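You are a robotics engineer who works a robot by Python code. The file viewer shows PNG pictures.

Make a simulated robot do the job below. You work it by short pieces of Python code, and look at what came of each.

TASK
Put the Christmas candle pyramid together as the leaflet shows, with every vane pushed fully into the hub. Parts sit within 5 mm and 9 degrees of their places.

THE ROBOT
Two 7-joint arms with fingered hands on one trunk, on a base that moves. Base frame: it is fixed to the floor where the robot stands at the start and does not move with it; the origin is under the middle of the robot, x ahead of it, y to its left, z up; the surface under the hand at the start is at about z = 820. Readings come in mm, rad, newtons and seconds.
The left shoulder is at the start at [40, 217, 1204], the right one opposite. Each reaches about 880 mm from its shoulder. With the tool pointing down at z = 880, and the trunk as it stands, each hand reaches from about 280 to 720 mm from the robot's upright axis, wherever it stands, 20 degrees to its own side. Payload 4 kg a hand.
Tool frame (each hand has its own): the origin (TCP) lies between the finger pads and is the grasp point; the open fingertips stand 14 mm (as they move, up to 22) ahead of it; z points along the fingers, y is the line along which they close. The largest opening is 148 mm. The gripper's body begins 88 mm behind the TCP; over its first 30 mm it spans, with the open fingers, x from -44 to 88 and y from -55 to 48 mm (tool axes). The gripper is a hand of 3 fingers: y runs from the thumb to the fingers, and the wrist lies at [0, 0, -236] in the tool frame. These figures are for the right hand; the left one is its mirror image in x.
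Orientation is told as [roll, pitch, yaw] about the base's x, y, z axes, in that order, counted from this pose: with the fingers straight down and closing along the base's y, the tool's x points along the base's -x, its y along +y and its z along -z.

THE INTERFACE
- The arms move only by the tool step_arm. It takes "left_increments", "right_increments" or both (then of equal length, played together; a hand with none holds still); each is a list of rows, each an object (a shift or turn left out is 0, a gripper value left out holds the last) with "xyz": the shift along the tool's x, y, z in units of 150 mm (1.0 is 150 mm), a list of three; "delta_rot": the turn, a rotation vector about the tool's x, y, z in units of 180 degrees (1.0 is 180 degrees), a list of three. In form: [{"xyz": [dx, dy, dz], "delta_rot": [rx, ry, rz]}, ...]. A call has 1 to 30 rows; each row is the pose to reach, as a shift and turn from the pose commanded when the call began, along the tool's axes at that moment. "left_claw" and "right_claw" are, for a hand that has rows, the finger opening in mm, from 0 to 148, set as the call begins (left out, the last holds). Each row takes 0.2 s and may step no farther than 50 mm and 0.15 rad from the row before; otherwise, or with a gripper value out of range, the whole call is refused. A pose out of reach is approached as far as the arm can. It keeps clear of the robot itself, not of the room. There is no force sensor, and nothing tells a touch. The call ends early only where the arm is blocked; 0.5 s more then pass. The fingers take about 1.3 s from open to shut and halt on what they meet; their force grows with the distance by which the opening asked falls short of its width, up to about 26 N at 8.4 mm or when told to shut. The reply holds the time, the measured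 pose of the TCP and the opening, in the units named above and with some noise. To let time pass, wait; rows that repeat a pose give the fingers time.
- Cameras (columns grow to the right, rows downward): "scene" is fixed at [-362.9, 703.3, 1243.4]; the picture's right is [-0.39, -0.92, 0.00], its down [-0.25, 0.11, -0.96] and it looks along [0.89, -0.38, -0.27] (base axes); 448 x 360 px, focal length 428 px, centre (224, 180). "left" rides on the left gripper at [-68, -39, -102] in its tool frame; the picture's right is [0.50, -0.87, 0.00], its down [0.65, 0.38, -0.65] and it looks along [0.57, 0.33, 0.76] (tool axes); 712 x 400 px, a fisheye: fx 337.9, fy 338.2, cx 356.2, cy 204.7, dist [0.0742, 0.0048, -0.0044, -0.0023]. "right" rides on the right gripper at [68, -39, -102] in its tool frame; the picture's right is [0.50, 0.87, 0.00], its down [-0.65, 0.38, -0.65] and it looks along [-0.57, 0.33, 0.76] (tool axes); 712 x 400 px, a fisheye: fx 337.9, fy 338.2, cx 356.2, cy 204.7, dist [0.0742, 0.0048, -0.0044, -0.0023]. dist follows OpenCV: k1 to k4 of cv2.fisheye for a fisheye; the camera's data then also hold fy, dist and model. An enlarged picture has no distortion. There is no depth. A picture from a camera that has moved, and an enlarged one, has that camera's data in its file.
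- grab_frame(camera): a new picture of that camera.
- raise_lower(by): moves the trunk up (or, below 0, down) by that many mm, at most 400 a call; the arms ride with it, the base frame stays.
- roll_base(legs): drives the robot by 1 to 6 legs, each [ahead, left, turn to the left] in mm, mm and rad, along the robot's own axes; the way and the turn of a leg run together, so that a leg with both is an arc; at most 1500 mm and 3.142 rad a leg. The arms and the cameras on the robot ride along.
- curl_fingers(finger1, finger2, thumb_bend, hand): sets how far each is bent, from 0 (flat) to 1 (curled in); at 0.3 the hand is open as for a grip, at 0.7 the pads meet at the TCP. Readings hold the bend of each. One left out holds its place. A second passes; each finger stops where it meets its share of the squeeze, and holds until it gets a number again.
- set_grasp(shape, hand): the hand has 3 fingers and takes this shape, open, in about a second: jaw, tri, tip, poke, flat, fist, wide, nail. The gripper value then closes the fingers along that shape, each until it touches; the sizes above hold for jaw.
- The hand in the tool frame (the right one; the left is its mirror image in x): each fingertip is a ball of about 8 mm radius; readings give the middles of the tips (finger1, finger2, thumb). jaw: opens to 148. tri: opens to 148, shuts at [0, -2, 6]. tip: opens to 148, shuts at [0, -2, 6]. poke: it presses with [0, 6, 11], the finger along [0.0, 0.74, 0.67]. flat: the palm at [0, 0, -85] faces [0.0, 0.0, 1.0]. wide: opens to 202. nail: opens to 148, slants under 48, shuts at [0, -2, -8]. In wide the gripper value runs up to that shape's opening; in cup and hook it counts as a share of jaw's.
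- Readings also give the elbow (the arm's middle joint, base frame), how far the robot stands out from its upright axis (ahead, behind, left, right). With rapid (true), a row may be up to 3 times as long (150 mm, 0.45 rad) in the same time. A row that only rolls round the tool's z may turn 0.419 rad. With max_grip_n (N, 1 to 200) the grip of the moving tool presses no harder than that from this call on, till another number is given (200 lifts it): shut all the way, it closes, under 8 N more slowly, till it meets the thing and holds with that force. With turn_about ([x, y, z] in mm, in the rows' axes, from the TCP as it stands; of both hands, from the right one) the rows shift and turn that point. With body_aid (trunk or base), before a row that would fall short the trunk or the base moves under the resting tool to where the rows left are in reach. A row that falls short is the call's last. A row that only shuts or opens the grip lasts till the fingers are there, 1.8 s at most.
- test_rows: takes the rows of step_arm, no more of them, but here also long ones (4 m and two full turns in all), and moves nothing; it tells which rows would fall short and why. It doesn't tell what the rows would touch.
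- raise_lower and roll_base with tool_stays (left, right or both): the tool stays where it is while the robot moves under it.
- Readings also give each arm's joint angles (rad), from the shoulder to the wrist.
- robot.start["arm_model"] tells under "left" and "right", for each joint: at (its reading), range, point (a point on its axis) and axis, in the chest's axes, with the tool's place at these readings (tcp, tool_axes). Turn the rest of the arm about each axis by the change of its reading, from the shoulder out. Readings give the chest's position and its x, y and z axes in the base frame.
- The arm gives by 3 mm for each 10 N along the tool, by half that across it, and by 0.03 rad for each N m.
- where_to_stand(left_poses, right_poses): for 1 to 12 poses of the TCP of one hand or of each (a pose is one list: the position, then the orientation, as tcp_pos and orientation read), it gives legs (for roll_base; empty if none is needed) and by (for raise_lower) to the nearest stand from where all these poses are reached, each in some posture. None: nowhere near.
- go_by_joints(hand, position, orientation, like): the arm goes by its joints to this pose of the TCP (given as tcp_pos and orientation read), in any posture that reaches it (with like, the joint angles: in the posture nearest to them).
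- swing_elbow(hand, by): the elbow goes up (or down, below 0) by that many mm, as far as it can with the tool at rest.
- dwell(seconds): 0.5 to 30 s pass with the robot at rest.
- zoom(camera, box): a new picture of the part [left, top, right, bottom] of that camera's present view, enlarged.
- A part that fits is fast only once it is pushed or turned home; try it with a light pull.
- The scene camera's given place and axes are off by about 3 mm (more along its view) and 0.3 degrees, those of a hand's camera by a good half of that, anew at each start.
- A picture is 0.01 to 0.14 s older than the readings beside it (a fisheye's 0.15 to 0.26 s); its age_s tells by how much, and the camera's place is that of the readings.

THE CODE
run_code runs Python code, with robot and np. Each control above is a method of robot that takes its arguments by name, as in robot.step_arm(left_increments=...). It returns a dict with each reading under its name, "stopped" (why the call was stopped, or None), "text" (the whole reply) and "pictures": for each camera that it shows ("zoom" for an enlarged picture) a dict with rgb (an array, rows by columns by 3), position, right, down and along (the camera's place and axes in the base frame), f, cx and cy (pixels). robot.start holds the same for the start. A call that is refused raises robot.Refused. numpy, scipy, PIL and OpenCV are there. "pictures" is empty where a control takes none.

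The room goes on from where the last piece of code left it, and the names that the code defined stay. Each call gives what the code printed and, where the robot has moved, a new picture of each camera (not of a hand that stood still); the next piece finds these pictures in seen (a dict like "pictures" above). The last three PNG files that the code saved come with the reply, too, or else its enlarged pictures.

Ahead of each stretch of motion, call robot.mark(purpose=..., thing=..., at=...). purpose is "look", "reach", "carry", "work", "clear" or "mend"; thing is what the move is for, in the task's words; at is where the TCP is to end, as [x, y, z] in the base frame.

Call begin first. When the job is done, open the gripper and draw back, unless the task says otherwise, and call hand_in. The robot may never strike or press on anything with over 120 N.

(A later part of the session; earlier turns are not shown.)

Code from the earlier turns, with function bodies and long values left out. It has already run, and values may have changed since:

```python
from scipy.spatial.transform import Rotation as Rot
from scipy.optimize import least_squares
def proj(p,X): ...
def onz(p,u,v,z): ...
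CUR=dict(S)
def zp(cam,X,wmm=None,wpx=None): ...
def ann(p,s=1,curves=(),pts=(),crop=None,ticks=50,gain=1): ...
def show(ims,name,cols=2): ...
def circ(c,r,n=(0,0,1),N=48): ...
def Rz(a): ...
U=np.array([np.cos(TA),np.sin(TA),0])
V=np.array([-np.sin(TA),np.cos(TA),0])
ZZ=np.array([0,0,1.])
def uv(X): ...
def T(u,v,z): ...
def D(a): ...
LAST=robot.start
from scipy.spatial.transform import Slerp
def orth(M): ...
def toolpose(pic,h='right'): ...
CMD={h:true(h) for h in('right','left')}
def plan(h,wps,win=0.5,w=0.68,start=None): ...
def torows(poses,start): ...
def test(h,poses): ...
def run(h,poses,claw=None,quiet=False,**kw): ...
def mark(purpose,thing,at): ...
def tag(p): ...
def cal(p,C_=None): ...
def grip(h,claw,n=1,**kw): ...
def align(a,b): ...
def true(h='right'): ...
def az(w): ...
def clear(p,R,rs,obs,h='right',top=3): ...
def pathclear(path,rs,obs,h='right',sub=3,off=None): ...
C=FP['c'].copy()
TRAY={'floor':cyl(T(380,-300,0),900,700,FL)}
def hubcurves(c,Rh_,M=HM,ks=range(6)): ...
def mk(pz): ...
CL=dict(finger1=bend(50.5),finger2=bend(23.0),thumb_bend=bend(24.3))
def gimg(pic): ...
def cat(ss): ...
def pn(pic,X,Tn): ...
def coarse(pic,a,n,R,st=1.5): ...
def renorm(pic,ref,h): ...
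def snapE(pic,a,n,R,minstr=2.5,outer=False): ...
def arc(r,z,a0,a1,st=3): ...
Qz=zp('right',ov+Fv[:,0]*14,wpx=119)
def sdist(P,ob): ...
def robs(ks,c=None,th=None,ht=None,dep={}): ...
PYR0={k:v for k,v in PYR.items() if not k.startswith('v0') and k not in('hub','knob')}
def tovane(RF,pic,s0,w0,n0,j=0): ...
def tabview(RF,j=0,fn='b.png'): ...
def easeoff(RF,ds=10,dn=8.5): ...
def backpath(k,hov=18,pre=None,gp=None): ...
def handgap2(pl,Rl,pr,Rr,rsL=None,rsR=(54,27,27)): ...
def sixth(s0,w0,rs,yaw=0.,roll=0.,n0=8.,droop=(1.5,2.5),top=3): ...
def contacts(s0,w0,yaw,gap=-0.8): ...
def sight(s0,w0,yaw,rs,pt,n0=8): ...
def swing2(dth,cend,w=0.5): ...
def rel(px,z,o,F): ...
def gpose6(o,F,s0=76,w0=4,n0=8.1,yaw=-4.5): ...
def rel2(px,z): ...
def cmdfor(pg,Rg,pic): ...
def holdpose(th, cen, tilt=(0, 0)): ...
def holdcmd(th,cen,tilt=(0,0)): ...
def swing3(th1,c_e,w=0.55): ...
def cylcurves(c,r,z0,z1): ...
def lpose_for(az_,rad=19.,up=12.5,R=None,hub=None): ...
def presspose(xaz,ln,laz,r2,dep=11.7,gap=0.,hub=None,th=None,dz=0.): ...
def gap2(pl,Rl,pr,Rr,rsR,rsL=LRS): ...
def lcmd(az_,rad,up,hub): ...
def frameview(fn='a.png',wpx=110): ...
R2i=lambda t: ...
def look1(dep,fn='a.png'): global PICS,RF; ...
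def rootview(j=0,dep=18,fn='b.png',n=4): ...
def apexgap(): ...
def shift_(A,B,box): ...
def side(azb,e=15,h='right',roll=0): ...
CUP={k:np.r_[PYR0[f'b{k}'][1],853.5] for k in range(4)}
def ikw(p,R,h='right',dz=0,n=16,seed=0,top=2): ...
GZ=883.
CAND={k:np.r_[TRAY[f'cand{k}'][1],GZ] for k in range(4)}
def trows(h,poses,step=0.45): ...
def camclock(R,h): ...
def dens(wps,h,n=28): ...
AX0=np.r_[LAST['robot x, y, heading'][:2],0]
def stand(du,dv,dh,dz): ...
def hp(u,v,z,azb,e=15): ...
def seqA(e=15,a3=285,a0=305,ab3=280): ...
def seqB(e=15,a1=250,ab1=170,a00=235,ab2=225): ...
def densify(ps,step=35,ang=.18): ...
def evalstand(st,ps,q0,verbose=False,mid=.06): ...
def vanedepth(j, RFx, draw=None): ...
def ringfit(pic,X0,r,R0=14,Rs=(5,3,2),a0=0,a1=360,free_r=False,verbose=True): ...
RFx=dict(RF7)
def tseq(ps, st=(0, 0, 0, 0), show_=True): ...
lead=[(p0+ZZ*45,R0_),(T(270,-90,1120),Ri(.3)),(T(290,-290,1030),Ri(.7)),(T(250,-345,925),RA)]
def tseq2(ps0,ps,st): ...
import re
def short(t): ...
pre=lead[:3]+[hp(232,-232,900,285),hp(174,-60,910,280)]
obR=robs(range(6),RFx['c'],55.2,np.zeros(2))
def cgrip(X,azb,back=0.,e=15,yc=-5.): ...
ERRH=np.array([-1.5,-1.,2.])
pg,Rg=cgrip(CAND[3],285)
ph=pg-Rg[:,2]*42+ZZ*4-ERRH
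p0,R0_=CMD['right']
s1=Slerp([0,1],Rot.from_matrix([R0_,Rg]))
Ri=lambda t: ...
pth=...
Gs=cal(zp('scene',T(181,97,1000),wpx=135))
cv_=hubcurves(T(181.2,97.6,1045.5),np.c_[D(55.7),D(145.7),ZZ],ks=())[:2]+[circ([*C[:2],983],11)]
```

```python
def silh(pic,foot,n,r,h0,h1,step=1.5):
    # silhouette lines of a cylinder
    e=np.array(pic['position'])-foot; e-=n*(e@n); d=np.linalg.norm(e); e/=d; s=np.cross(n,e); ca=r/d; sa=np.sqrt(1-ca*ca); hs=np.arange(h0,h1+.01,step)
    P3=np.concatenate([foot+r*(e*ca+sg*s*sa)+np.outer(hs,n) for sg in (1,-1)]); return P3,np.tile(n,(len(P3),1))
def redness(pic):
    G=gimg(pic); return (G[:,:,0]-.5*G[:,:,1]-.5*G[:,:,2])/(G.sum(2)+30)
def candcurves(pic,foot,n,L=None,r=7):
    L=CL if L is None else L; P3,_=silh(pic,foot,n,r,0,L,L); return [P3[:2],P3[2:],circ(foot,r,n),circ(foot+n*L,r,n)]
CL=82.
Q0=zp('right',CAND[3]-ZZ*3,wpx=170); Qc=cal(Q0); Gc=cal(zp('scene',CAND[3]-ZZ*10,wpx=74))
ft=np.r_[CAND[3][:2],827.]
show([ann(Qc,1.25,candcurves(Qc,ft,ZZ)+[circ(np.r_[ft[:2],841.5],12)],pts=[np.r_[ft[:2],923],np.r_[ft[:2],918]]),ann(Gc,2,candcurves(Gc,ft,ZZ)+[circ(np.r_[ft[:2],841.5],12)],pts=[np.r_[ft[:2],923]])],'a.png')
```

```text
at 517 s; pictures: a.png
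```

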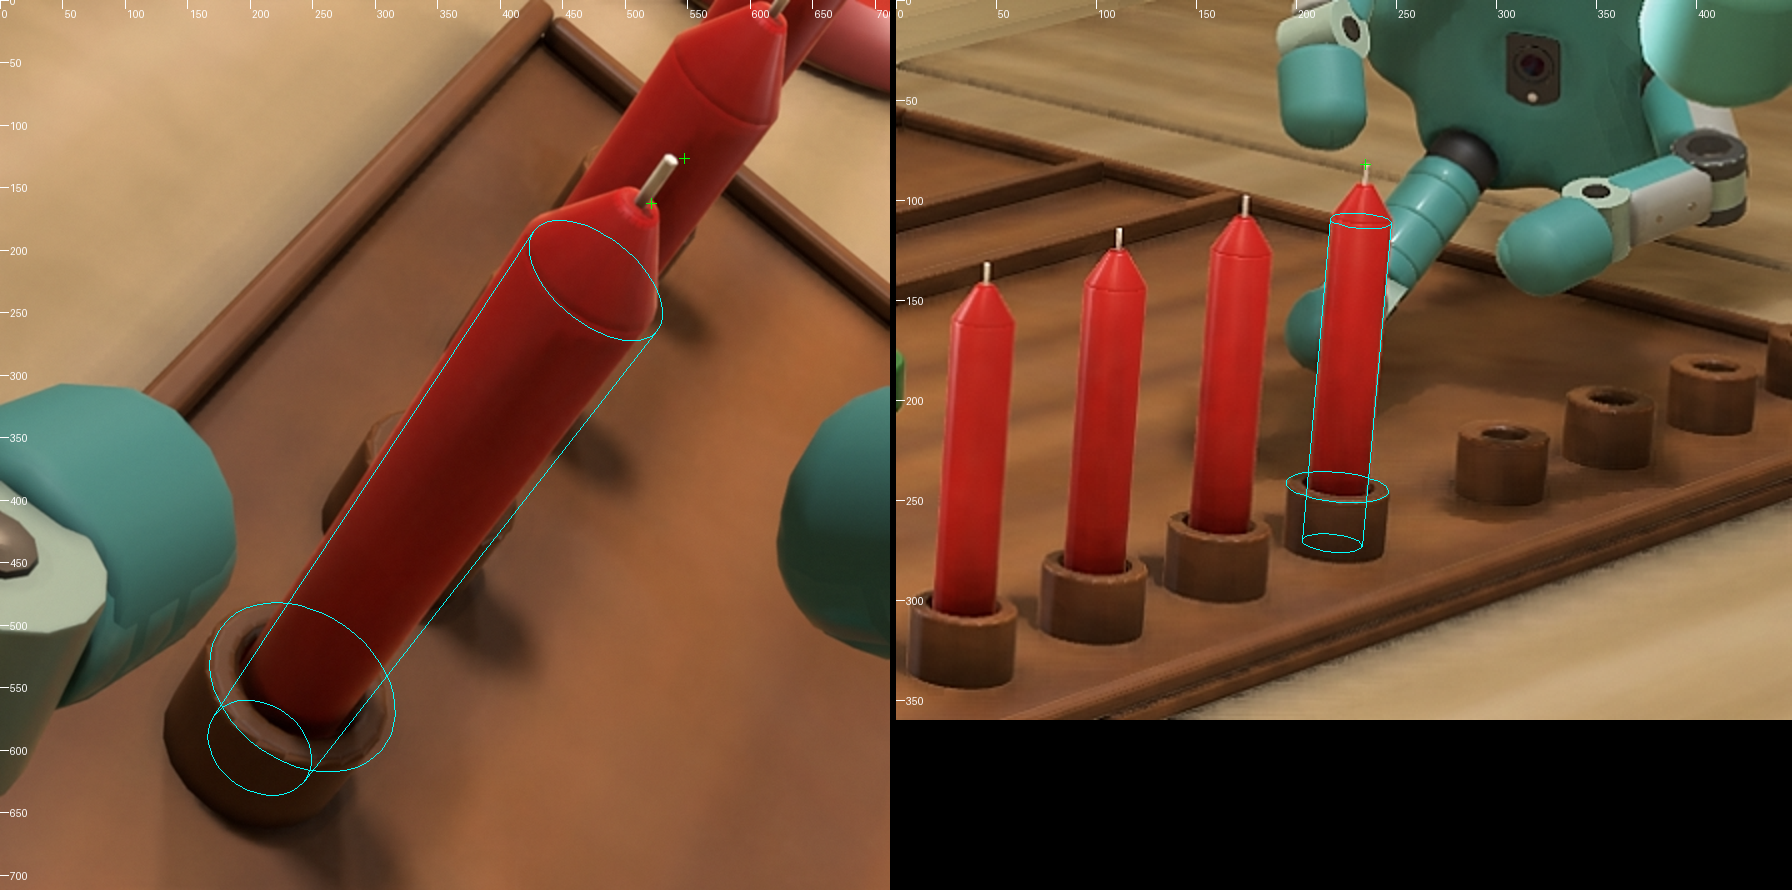

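```python
def wicktop(pic,X,R=22):
    u_,v_=proj(pic,X)[0]; G=pic['rgb'].astype(float); y,x=np.mgrid[:G.shape[0],:G.shape[1]]
    m=((x-u_)**2+(y-v_)**2<R*R*2)&(G[:,:,1]>.72*G[:,:,0])&(G[:,:,1]>120); return m
wk=onz(Qc,669/1.25,160/1.25,923.); cp=ringfit(Qc,np.r_[CAND[3][:2],841.5],12,R0=10,a0=150,a1=400)
print('wick',uv(wk)-uv(CAND[3]))
X_=np.r_[(wk[:2]+cp[:2])/2,GZ]; pg,Rg=cgrip(X_,285)
p1,R1=cmdfor(pg,Rg,Q0)
pth=plan('right',[(p1-Rg[:,2]*14,R1,70),(p1,R1,35)],win=0.3)
mark('reach','first candle',p1); run('right',pth)
pt,Rt=toolpose(CUR['right']); print('candle in tool',Rt.T@(X_-pt))
Qc=cal(zp('right',CAND[3]-ZZ*3,wpx=220)); ft=np.r_[X_[:2],827.]; Gc=cal(zp('scene',CAND[3]-ZZ*10,wpx=74))
show([ann(Qc,1.25,candcurves(Qc,ft,ZZ)+[circ(np.r_[ft[:2],841.5],12)],pts=[np.r_[ft[:2],923]]),ann(Gc,2)],'a.png')
```

```text
ring [-0.67  0.52] r 12 n 38 med 0.78
wick [-0.97 -1.91]
t=518.6 right uv=[ 238.22 -283.68] z=885.2 err=[-1.75 -1.12  0.78] rot=[ 0.33  0.17 -0.16] w=51.1 bend=[0.57, 0.57, 0.56] q=[1.424, 1.676, -2.485, 1.574, -0.124, 1.353, 1.7] elbow=[ 171. -567.],1191.1 chest=1210.9 stopped=None
candle in tool [-0.23 -5.63  5.75]
at 519 s; pictures: scene, right, a.png
```

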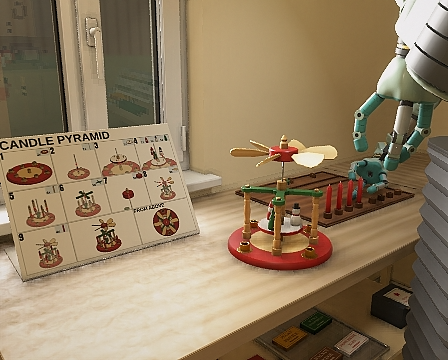

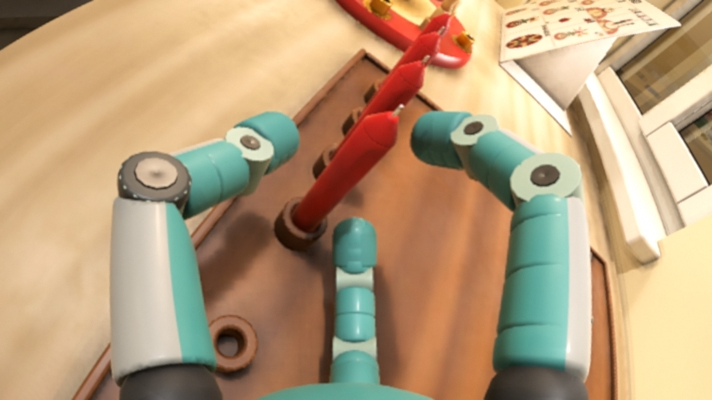

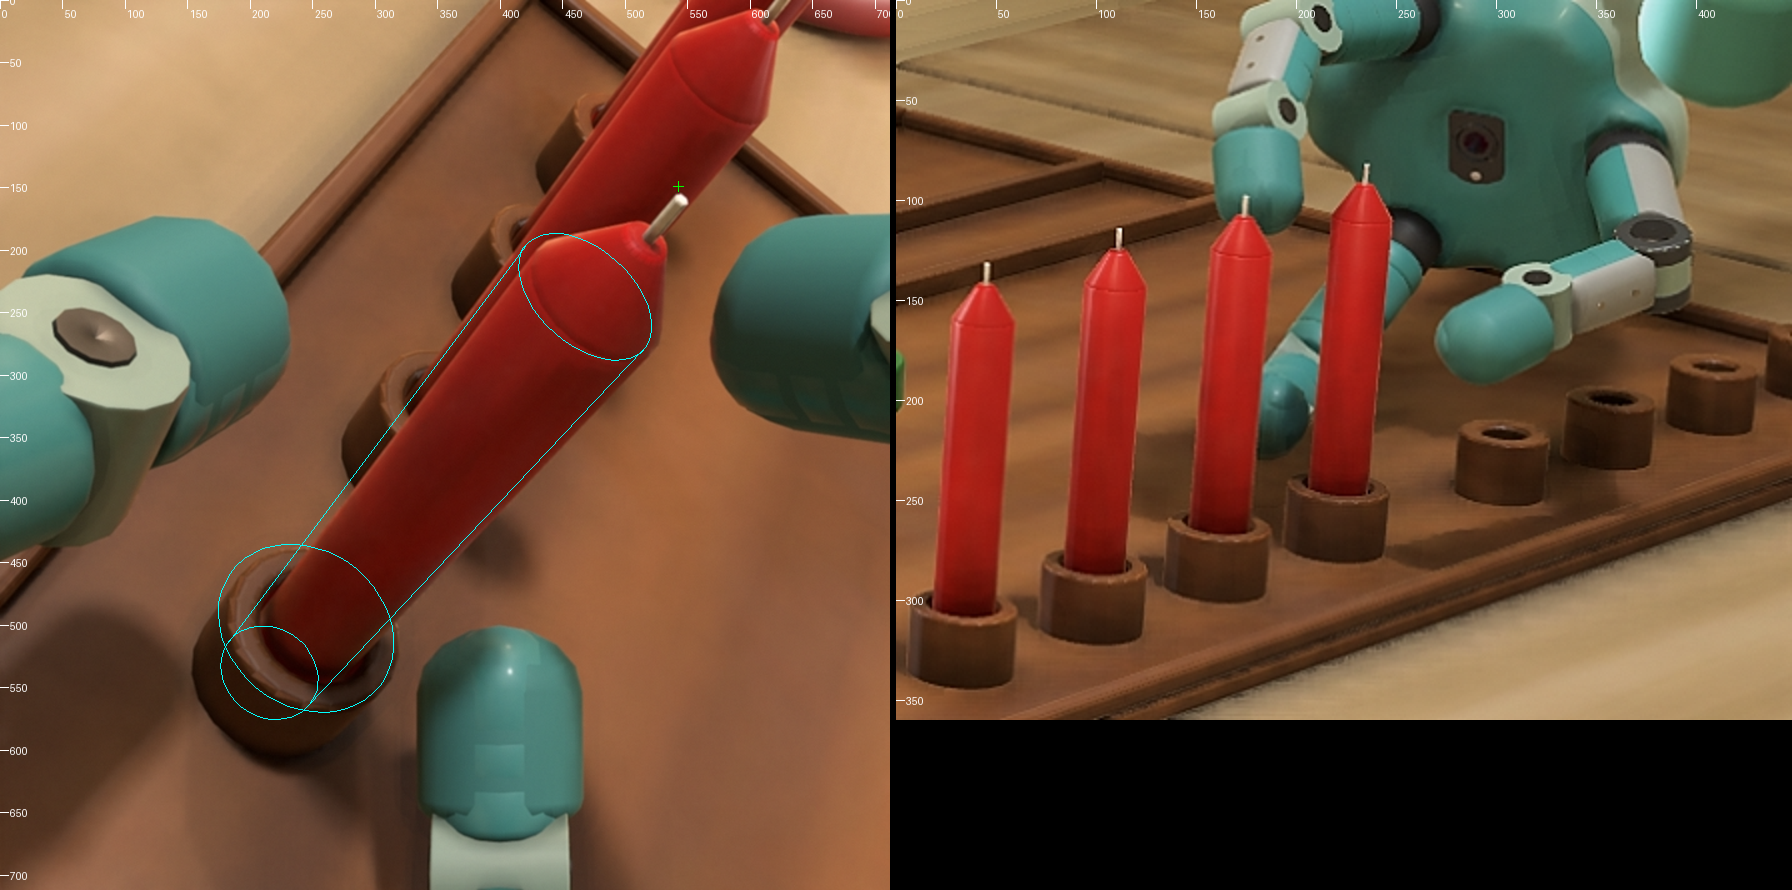

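```python
grip('right',0,max_grip_n=8); print(LAST['right_fingertips'])
Qc=cal(zp('right',CAND[3]-ZZ*3,wpx=220)); Gc=cal(zp('scene',CAND[3]-ZZ*10,wpx=74))
show([ann(Qc,1.25,candcurves(Qc,ft,ZZ)+[circ(np.r_[ft[:2],841.5],12)],pts=[np.r_[ft[:2],923]]),ann(Gc,2)],'a.png')
```

```text
t=520.7 right uv=[ 238.17 -283.88] z=885.3 err=[-1.75 -1.32  0.88] rot=[ 0.33  0.17 -0.16] w=18.3 bend=[0.69, 0.69, 0.65] q=[1.424, 1.677, -2.484, 1.574, -0.126, 1.353, 1.702] elbow=[ 169. -565.],1191.6 chest=1210.8 stopped=None
[[9.2, 7.2, 4.1], [-9.8, 8.1, 4.2], [-0.3, -15.6, 5.3]]
at 521 s; pictures: scene, right, a.png
```

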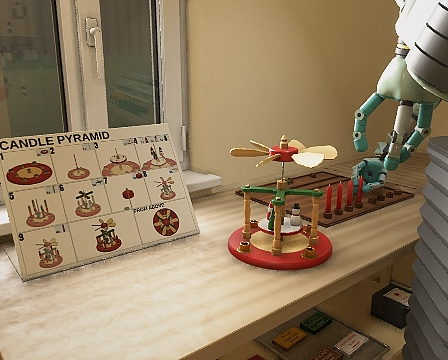

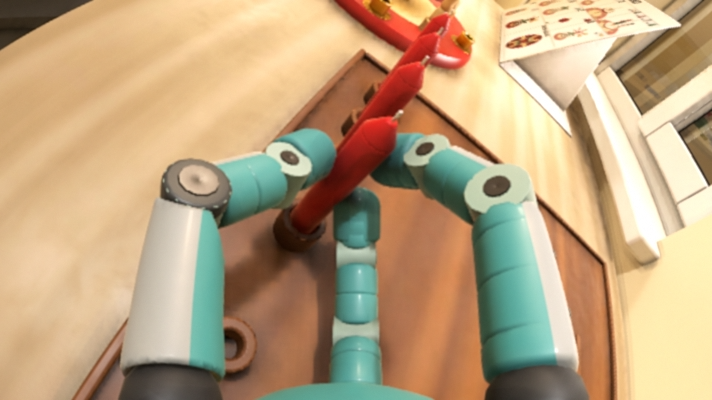

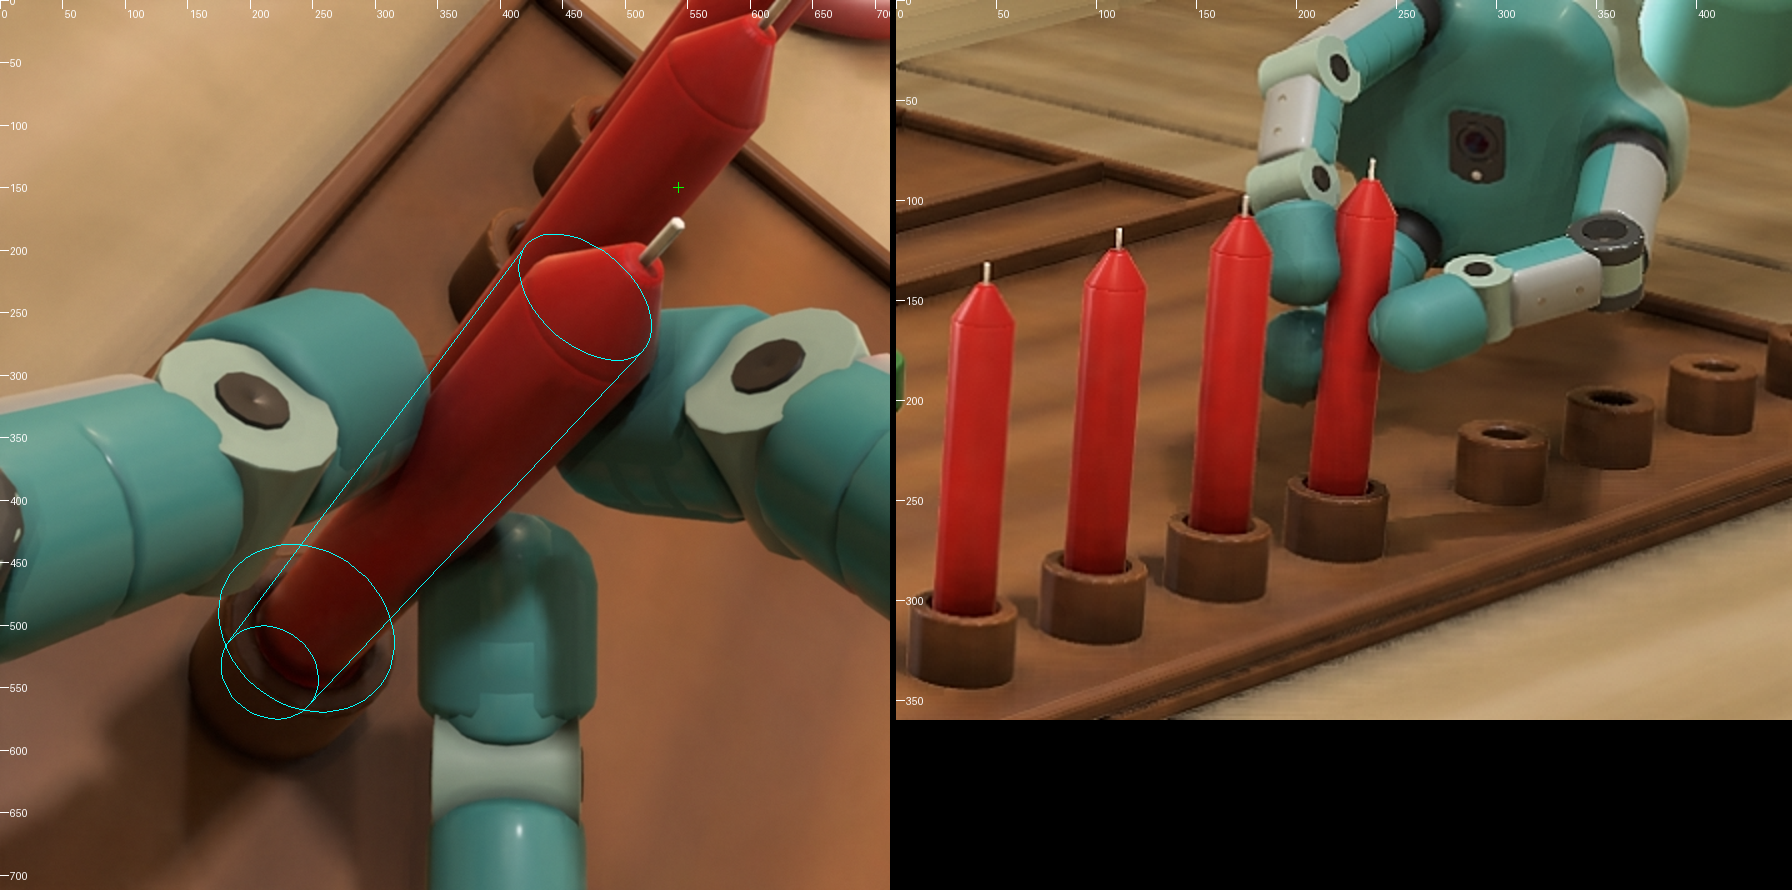

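```python
p0,R0_=CMD['right']; pth=plan('right',[(p0+ZZ*18,R0_,35),(p0+ZZ*42+U*8,R0_,70)],win=0.3)
mark('carry','first candle to the far brass cup',CUP[0]+ZZ*42); run('right',pth); print(LAST['right_fingertips'])
ft2=ft+ZZ*42+U*8
Qc=cal(zp('right',ft2+ZZ*50,wpx=220)); Gc=cal(zp('scene',ft2+ZZ*45,wpx=74))
show([ann(Qc,1.25,candcurves(Qc,ft2,ZZ),pts=[ft2+ZZ*96]),ann(Gc,2,candcurves(Gc,ft2,ZZ))],'a.png')
```

```text
t=522.4 right uv=[ 244.39 -283.34] z=927.9 err=[-3.61 -1.23  1.43] rot=[ 0.25  0.13 -0.2 ] w=17.1 bend=[0.69, 0.69, 0.65] q=[1.396, 1.777, -2.288, 1.637, -0.26, 1.325, 1.899] elbow=[ 144. -585.],1206.1 chest=1216.1 stopped=None
[[9.9, 5.6, 4.4], [-9.6, 6.2, 3.6], [0.0, -17.1, 6.0]]
at 522 s; pictures: scene, right, a.png
```

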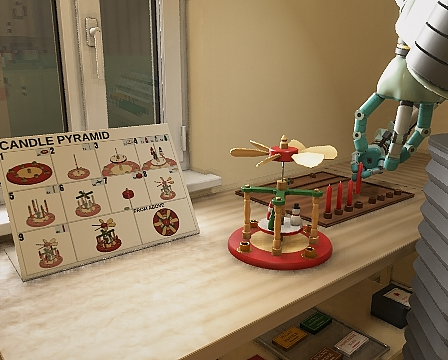

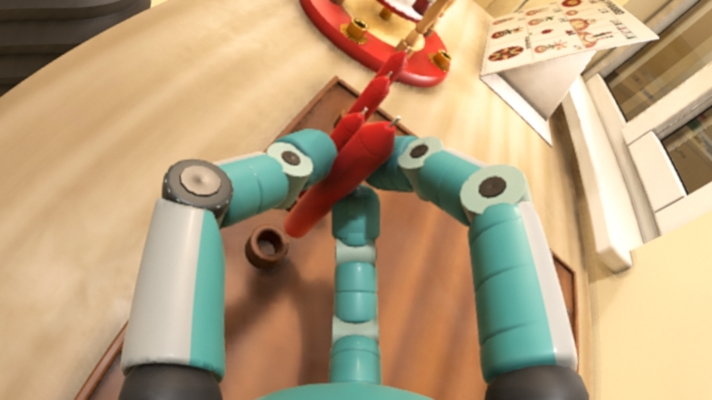

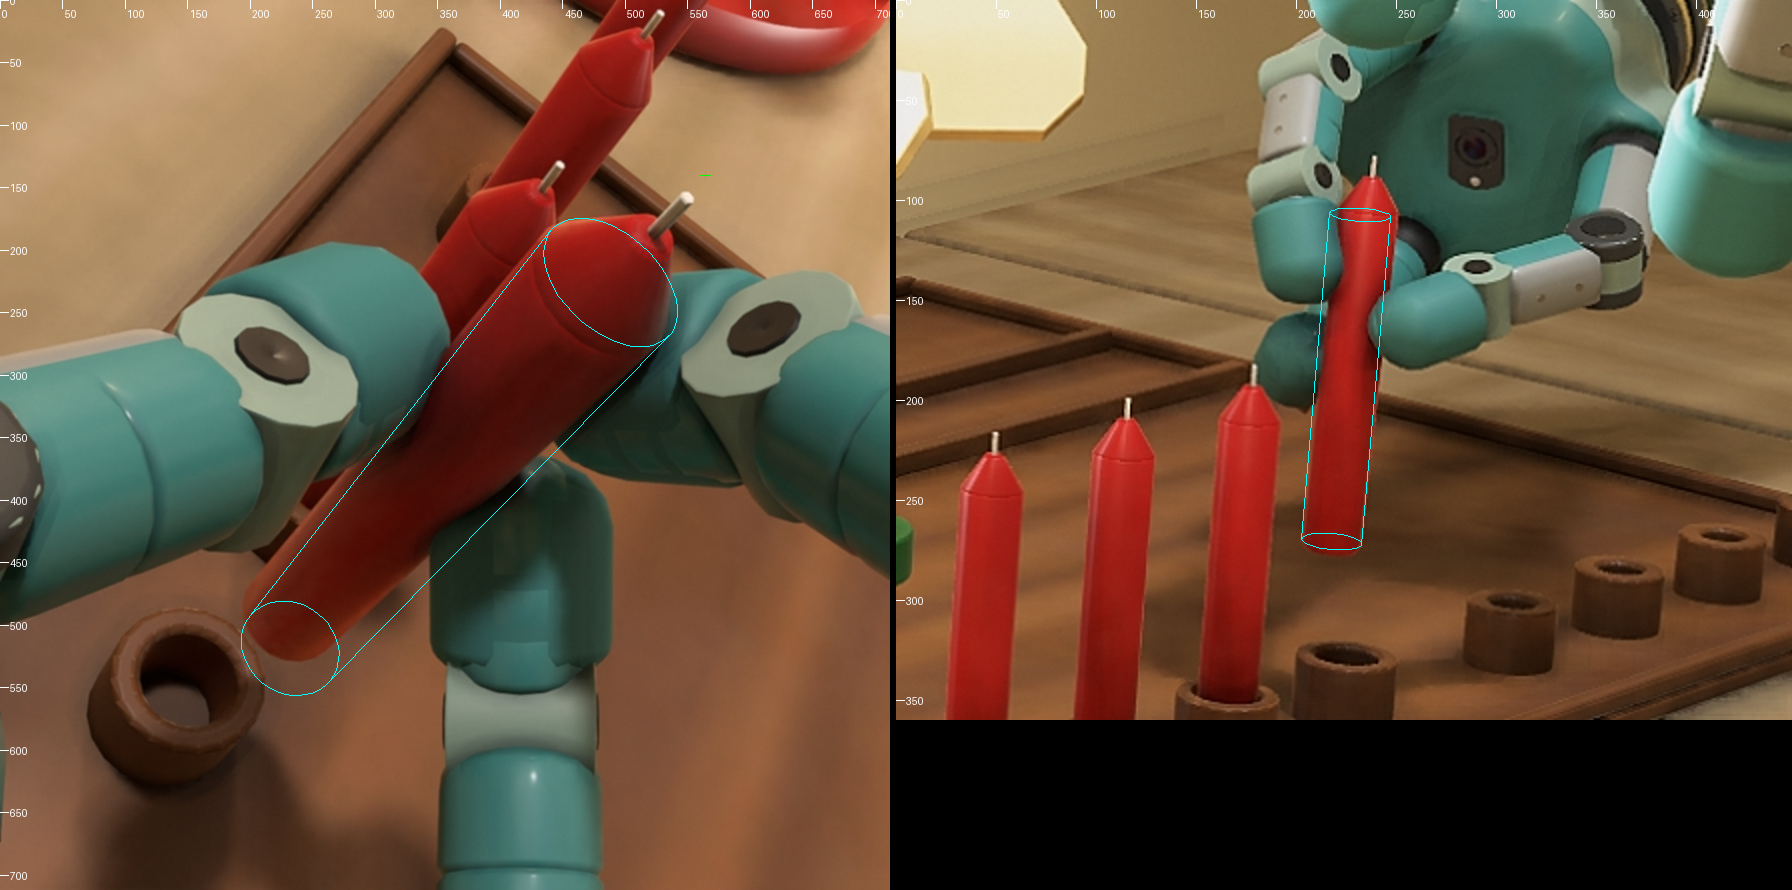

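```python
CL=81.8; WL=96.2; CR=6.95
def nvec(a,b): n=ZZ+U*np.tan(np.radians(a))+V*np.tan(np.radians(b)); return n/np.linalg.norm(n)
def candsamp(pic,foot,n,hmin=2.,hmax=None):
    P3,T3=silh(pic,foot,n,CR,hmin,(CL-1.5) if hmax is None else hmax,1.5)
    e=np.array(pic['position'])-foot; up=e@n; e-=n*up; e/=np.linalg.norm(e); s=np.cross(n,e); a=np.radians(np.arange(-62,63,8.))
    # foot: the chamfer's upper or lower ring, whichever makes the outline
    el=np.arctan2(up,np.linalg.norm(np.array(pic['position'])-foot-n*up)); rr,hh=(CR,.9) if el>.785 else (CR-.9,0.)
    F3=foot+n*hh+rr*(np.outer(np.cos(a),e)+np.outer(np.sin(a),s)); FT=np.outer(-np.sin(a),e)+np.outer(np.cos(a),s)
    return np.r_[P3,F3],np.r_[T3,FT],len(P3)
def findwick(pic,X,n):
    # far end of the bright thin wick near the expected point
    import cv2
    a,b=proj(pic,[X,X-n*4]); d=(a-b)/np.linalg.norm(a-b); px=np.linalg.norm(proj(pic,[X+np.array(pic['right'])])[0]-a)
    G=gimg(pic); W=G.min(2).astype(np.float32); k=int(px*3)|1; th=cv2.morphologyEx(W,cv2.MORPH_TOPHAT,cv2.getStructuringElement(cv2.MORPH_ELLIPSE,(k,k)))
    y,x=np.mgrid[:W.shape[0],:W.shape[1]]; near=np.hypot(x-(a[0]+b[0])/2,y-(a[1]+b[1])/2)<px*6.5; th=th*near; m=(th>.5*th.max()).astype(np.uint8)
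    nl,lb,stt,cen=cv2.connectedComponentsWithStats(m); j=lb.flat[th.argmax()]; pts=np.c_[x[lb==j],y[lb==j]]+.5; t=pts@d; top=pts[t>t.max()-px*1.1]; return top.mean(0)
def candfit(pics,foot,tilt,wick=True,R0=(14,8),fixtilt=None,verbose=True,hmax=None):
    x=np.r_[foot,tilt,np.zeros(2*(len(pics)-1))]; x0=x.copy(); Wk=None
    def cams(x):
        out=[pics[0]]
        for i,q in enumerate(pics[1:]): q=dict(q); q['position']=np.array(q['position'])+x[5+2*i]*np.array(q['right'])+x[6+2*i]*np.array(q['down']); out.append(q)
        return out
    if wick: Wk=[findwick(q,foot+nvec(*tilt)*WL,nvec(*tilt)) for q in pics[:wick if wick is not True else 9]]
    for stage,Rp in enumerate((9,6,3,2.5)):
        Es=[]
        for i,q in enumerate(cams(x)):
            P3,T3,k=candsamp(q,x[:3],nvec(*x[3:5]),hmax=hmax); a,n=pn(q,P3,T3); sc=1 if tag(pics[i])!='scene' else .5
            e,ok=snapE(q,a,n,max(Rp*sc,2),minstr=1.2); Es.append((e[ok],n[ok],ok,k))
        def res(x,parts=False):
            r=[]; n_=nvec(*x[3:5])
            for q,(e,n,ok,k) in zip(cams(x),Es): r.append(((proj(q,candsamp(q,x[:3],n_,hmax=hmax)[0][ok])-e)*n).sum(1)/.6)
            if parts: return r
            r=np.concatenate(r); r=np.sign(r)*np.sqrt(np.log1p(r*r)) if stage>0 else np.sign(r)*np.sqrt(2*(np.sqrt(1+r*r)-1))
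            w=np.concatenate([(proj(q,x[:3]+n_*(WL-.3))[0]-w_)/1.2 for q,w_ in zip(cams(x),Wk)]) if wick else []
            return np.r_[r*.6,w,(x[:3]-x0[:3])/5,(x[3:5]-x0[3:5])/(fixtilt or 6),x[5:]/1.5]
        s=least_squares(res,x); x=s.x
    if verbose: print('foot',uv(x[:3]).round(2),x[2].round(2),'tilt',x[3:5].round(2),'cam',x[5:].round(2),[(len(r),float(np.median(np.abs(r)).round(2))) for r in res(x,True)],'sd',np.sqrt(np.diag(np.linalg.inv(s.jac.T@s.jac)))[:5].round(2))
    return x[:3],x[3:5],cams(x)
Q0=zp('right',ft2+ZZ*50,wpx=200); Qc=cal(Q0); Gc=cal(zp('scene',ft2+ZZ*45,wpx=74))
ftm,tl,P_=candfit([Qc,Gc],ft2+D(105)*3.5,np.array([.9,-3.5]))
n_=nvec(*tl); show([ann(P_[0],1.25,candcurves(P_[0],ftm,n_),pts=[ftm+n_*WL]),ann(P_[1],2,candcurves(P_[1],ftm,n_),pts=[ftm+n_*WL])],'a.png')
pt,Rt=toolpose(Q0); print('foot in tool',Rt.T@(ftm-pt),'axis',Rt.T@n_,'at x=0',Rt.T@(ftm-pt)-Rt.T@n_*(Rt.T@(ftm-pt))[0]/(Rt.T@n_)[0])
```

```text
foot [ 237.05 -275.79] 868.98 tilt [ 1.33 -4.54] cam [-0.05 -0.52] [(97, 0.25), (78, 0.57)] sd [0.03 0.12 0.21 0.04 0.12]
foot in tool [-54.76  -5.2   22.99] axis [ 0.94  0.   -0.34] at x=0 [ 0.   -5.11  3.52]
at 522 s; pictures: a.png
```

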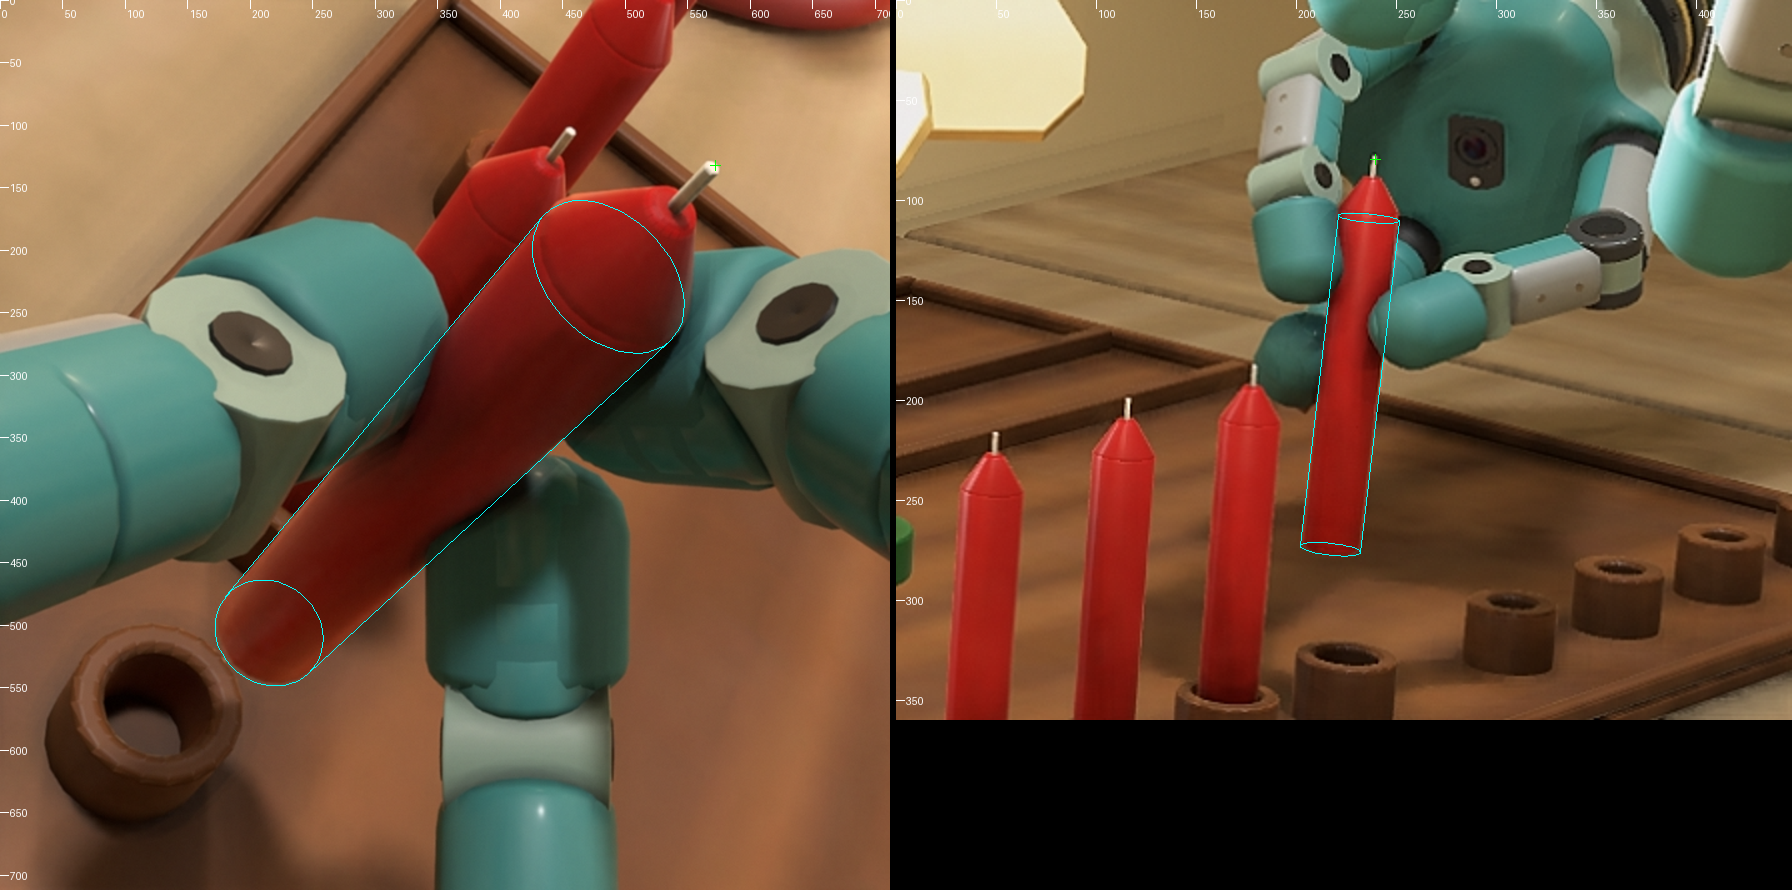

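```python
def holdinfo(ftm,tl,pic):
    global HOLD
    pt,Rt=toolpose(pic); HOLD=(Rt.T@(ftm-pt),Rt.T@nvec(*tl))
def placepose(foot,azb):
    # true tool pose that has the held candle upright with its foot at the given point, hand body toward azb
    R=side(azb,15); R=align(R@HOLD[1],ZZ)@R; R=Rz(((azb-az(-R[:,2]))+180)%360-180)@R; return foot-R@HOLD[0],R
def candclear(p,R,obs):
    P=np.array([p+R@(HOLD[0]+HOLD[1]*t) for t in np.linspace(5,90,12)]); return min((round(float(sdist(P,o).min()-7),1),k) for k,o in obs.items())
def routecheck(pth,obs,rs=(12,12,17),err=ERRH):
    pr=[CMD['right']]+pth; mid=[((a[0]+b[0])/2,orth(a[1]+b[1])) for a,b in zip(pr[:-1],pr[1:])]; w={}; wc=(999,)
    for i,(p,R) in enumerate(sum(map(list,zip(mid,pth)),[])):
        for d,k,l in clear(p+err,R,list(rs),obs,top=6):
            if k not in w or d<w[k][0]: w[k]=(d,k,l,i//2)
        if rs[0]<20: wc=min(wc,candclear(p+err,R,obs)+(i//2,))
    print(len(pth),'rows; hand',sorted(w.values())[:4],'candle',wc)
holdinfo(ftm,tl,Q0)
OBS={**obR,**PYR0,**TRAY}; [OBS.pop(k) for k in ('cand3','wick3')]
for a_ in (300,305,310,315): print(a_,clear(*placepose(CUP[0]-ZZ*13,a_),[33]*3,OBS,top=3),clear(*placepose(CUP[0]+ZZ*10,a_),[12,12,17],OBS,top=2))
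pH,RH=placepose(CUP[0]+ZZ*9,308); errn=toolpose(Q0)[0]-CMD['right'][0]; print(errn)
pH=pH-np.array([-2.,-1,1.2])
p0,R0_=CMD['right']; s1=Slerp([0,1],Rot.from_matrix([R0_,RH])); Ri=lambda t:s1(t).as_matrix()
pth=plan('right',[(T(290,-245,938),Ri(.2),140),(T(325,-40,938),Ri(.8),200),(pH+D(325)*38+ZZ*10,RH,170),(pH,RH,70)],win=0.5)
routecheck(pth,OBS); test('right',pth)
```

```text
300 [(10.7, 'post0', 'thm'), (12.3, 'b0', 'f2t'), (23.9, 'santa', 'tht')] [(16.4, 'post0', 'thm'), (17.4, 'xarm130', 'thm')]
305 [(12.3, 'b0', 'f2t'), (13.8, 'post0', 'thm'), (25.0, 'santa', 'tht')] [(21.4, 'post0', 'thm'), (21.8, 'xarm130', 'thm')]
310 [(12.3, 'b0', 'f2t'), (16.5, 'post0', 'thm'), (26.4, 'santa', 'tht')] [(25.8, 'post0', 'thm'), (26.4, 'xarm130', 'thm')]
315 [(12.3, 'b0', 'f2t'), (19.1, 'post0', 'thm'), (28.0, 'santa', 'tht')] [(29.1, 'post0', 'thm'), (31.0, 'xarm130', 'thm')]
[-4.02 -0.34  1.38]
16 rows; hand [(21.5, 'cand2', 'tht', 2), (24.8, 'post0', 'thm', 15), (24.9, 'wick2', 'tht', 2), (25.1, 'xarm130', 'thm', 15)] candle (7.8, 'b0', 15)
16 rows: every row is in reach
right fingertips at the last pose, as now bent (base frame): [[549.0, 242.0, 931.0], [554.0, 238.0, 912.0], [536.0, 223.0, 921.0]]
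at 522 s; pictures: scene
```

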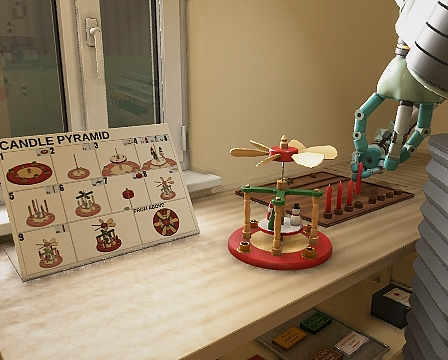

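```python
mark('carry','first candle to the far brass cup',pH-ZZ*22); run('right',pth); print(LAST['right_fingertips'])
def cupcurves(X): return [circ(X-ZZ*1.3,10.7),circ(X-ZZ*1.3,7.6),circ(X-ZZ*14.2,17.5)]
def lookcand(k):
    global Q0,Qc,Qz,Gc,ftg,ng
    true('right'); pt,Rt=toolpose(CUR['right']); ftg=pt+Rt@HOLD[0]; ng=Rt@HOLD[1]
    Q0=zp('right',ftg+ZZ*42,wpx=225); Qc=cal(Q0); Qz=cal(renorm(zp('right',CUP[k]+ZZ*2,wpx=119),Q0,'right')); Gc=cal(zp('scene',CUP[k]+ZZ*42,wpx=78))
lookcand(0)
show([ann(Qz,1.25,candcurves(Qz,ftg,ng)+cupcurves(CUP[0])),ann(Gc,2,candcurves(Gc,ftg,ng)+cupcurves(CUP[0]),pts=[ftg+ng*WL])],'a.png')
```

```text
t=526.7 right uv=[287.26  90.58] z=921.8 err=[-1.57 -0.85  1.22] rot=[ 0.2   0.14 -0.3 ] w=17.0 bend=[0.69, 0.69, 0.65] q=[1.381, 0.826, -2.018, 1.14, -0.258, 1.204, 2.313] elbow=[ 284. -280.],1154.3 chest=1216.3 stopped=None
[[9.9, 5.6, 4.4], [-9.6, 6.2, 3.6], [0.0, -17.1, 6.0]]
at 527 s; pictures: scene, right, a.png
```

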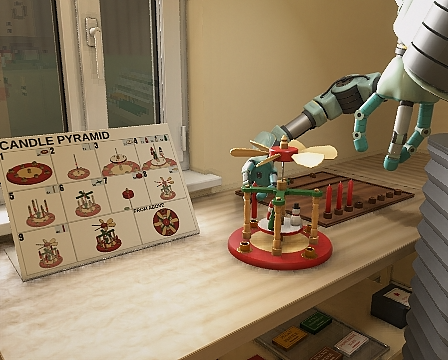

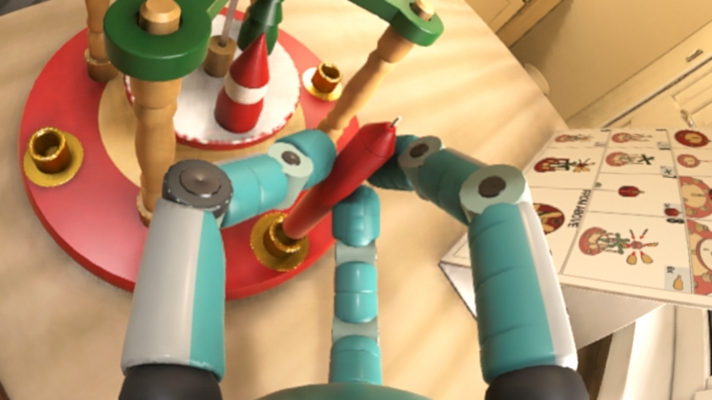

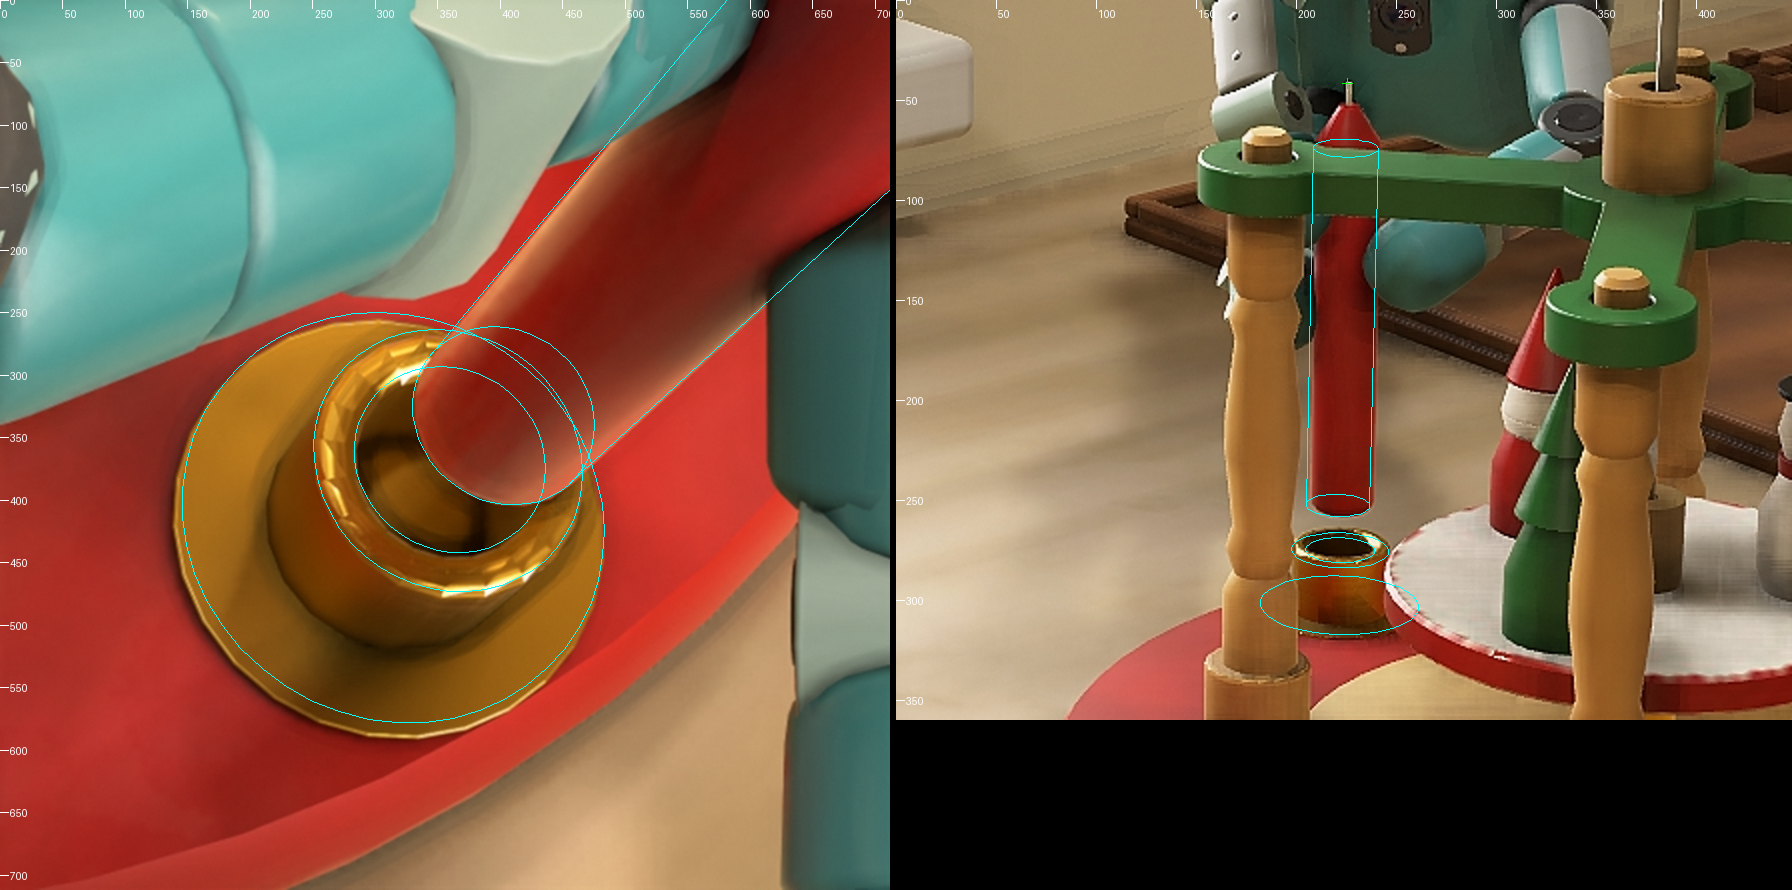

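```python
CM=dict(rf=17.8,zf=-14.6,rw=10.3,zw=-14.2,rh=7.7,zh=-1.2,ro=10.6,zo=-1.4)
def cupsamp(pic,X,cm):
    e=np.array(pic['position'])-X; a0=np.degrees(np.arctan2(e[1],e[0]))
    parts=[arc(cm['rf'],cm['zf'],a0-150,a0+150,4),arc(cm['rw'],cm['zw'],a0-65,a0+65,5),arc(cm['rh'],cm['zh'],a0-75,a0+75,6),arc(cm['ro'],cm['zo'],a0+95,a0+265,5)]
    P3,T3=cat(parts); return X+P3,T3,np.concatenate([np.full(len(q[0]),i) for i,q in enumerate(parts)])
def candmask(pic,a,foot,n,pad=5):
    import cv2
    pts=proj(pic,np.r_[circ(foot,CR,n),circ(foot+n*CL,CR,n)]).astype(np.float32); h=cv2.convexHull(pts)
    return np.array([cv2.pointPolygonTest(h,(float(q[0]),float(q[1])),True)>-pad for q in a])
def cupfit(pic,X0,foot,n,free=False,R0=25):
    global CM
    keys=['rf','zf','rw','rh','ro'] if free else []; x=np.r_[0.,0.,np.zeros(len(keys))]
    def st(x): 
        cm=dict(CM); cm.update({k:CM[k]+d for k,d in zip(keys,x[2:])}); cm['zw']=cm['zf']+.4; return X0+[x[0],x[1],0],cm
    P3,T3,lab=cupsamp(pic,*st(x)); a,nn=pn(pic,P3,T3); m=~candmask(pic,a,foot,n); sh=coarse(pic,a[m],nn[m],R0,1.5); c_=proj(pic,X0-ZZ*8)[0]+sh; x[:2]=(onz(pic,c_[0],c_[1],X0[2]-8)-X0)[:2]
    for Rp in (6,4,3):
        P3,T3,lab=cupsamp(pic,*st(x)); a,nn=pn(pic,P3,T3); e,ok=snapE(pic,a,nn,Rp,minstr=1.5); ok&=~candmask(pic,a,foot,n)
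        def res(x):
            r=((proj(pic,cupsamp(pic,*st(x))[0][ok])-e[ok])*nn[ok]).sum(1); return np.r_[np.sign(r)*np.sqrt(np.log1p(r*r)),x[2:]/1.]
        s=least_squares(res,x); x=s.x
    X,cm=st(x); r=((proj(pic,cupsamp(pic,X,cm)[0][ok])-e[ok])*nn[ok]).sum(1)
    print('cup shift',(uv(X)-uv(X0)).round(2),[(int((lab[ok]==i).sum()),float(np.median(np.abs(r[lab[ok]==i])).round(1))) for i in range(4) if (lab[ok]==i).any()],{k:round(float(cm[k]),2) for k in keys})
    if free: CM=cm
    return X
def cupcurves(X): return [circ(X+ZZ*CM['zo'],CM['ro']),circ(X+ZZ*CM['zh'],CM['rh']),circ(X+ZZ*CM['zf'],CM['rf'])]
def tiltof(n): return np.degrees(np.arctan([n@U/n[2],n@V/n[2]]))
ftm,tl,P_=candfit([Qc,Gc],ftg,tiltof(ng),wick=1); n_=nvec(*tl)
print('model foot',uv(ftg).round(2),ftg[2].round(2),tiltof(ng).round(2))
Xc=cupfit(Qz,CUP[0],ftm,n_,free=True)
print('foot - cup',(uv(ftm)-uv(Xc)).round(2),(ftm-Xc)[2].round(2))
u_,v_=proj(P_[1],Xc)[0].astype(int)
show([ann(Qz,1.25,candcurves(Qz,ftm,n_)+cupcurves(Xc)),ann(P_[1],7,candcurves(P_[1],ftm,n_)+cupcurves(Xc),crop=(u_-60,v_-80,u_+60,v_+45))],'a.png')
```

```text
foot [281.11  91.32] 859.89 tilt [ 0.5  -1.24] cam [-1.16  2.43] [(92, 0.7), (86, 0.72)] sd [0.09 0.14 0.32 0.06 0.16]
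model foot [281.32  90.44] 862.66 [ 0.06 -0.27]
cup shift [ 0.51 -0.49] [(75, 0.3), (23, 0.3), (26, 0.3), (16, 0.6)] {'rf': 17.8, 'zf': -15.02, 'rw': 10.79, 'rh': 7.31, 'ro': 10.81}
foot - cup [-0.14  1.8 ] 6.39
at 527 s; pictures: a.png
```

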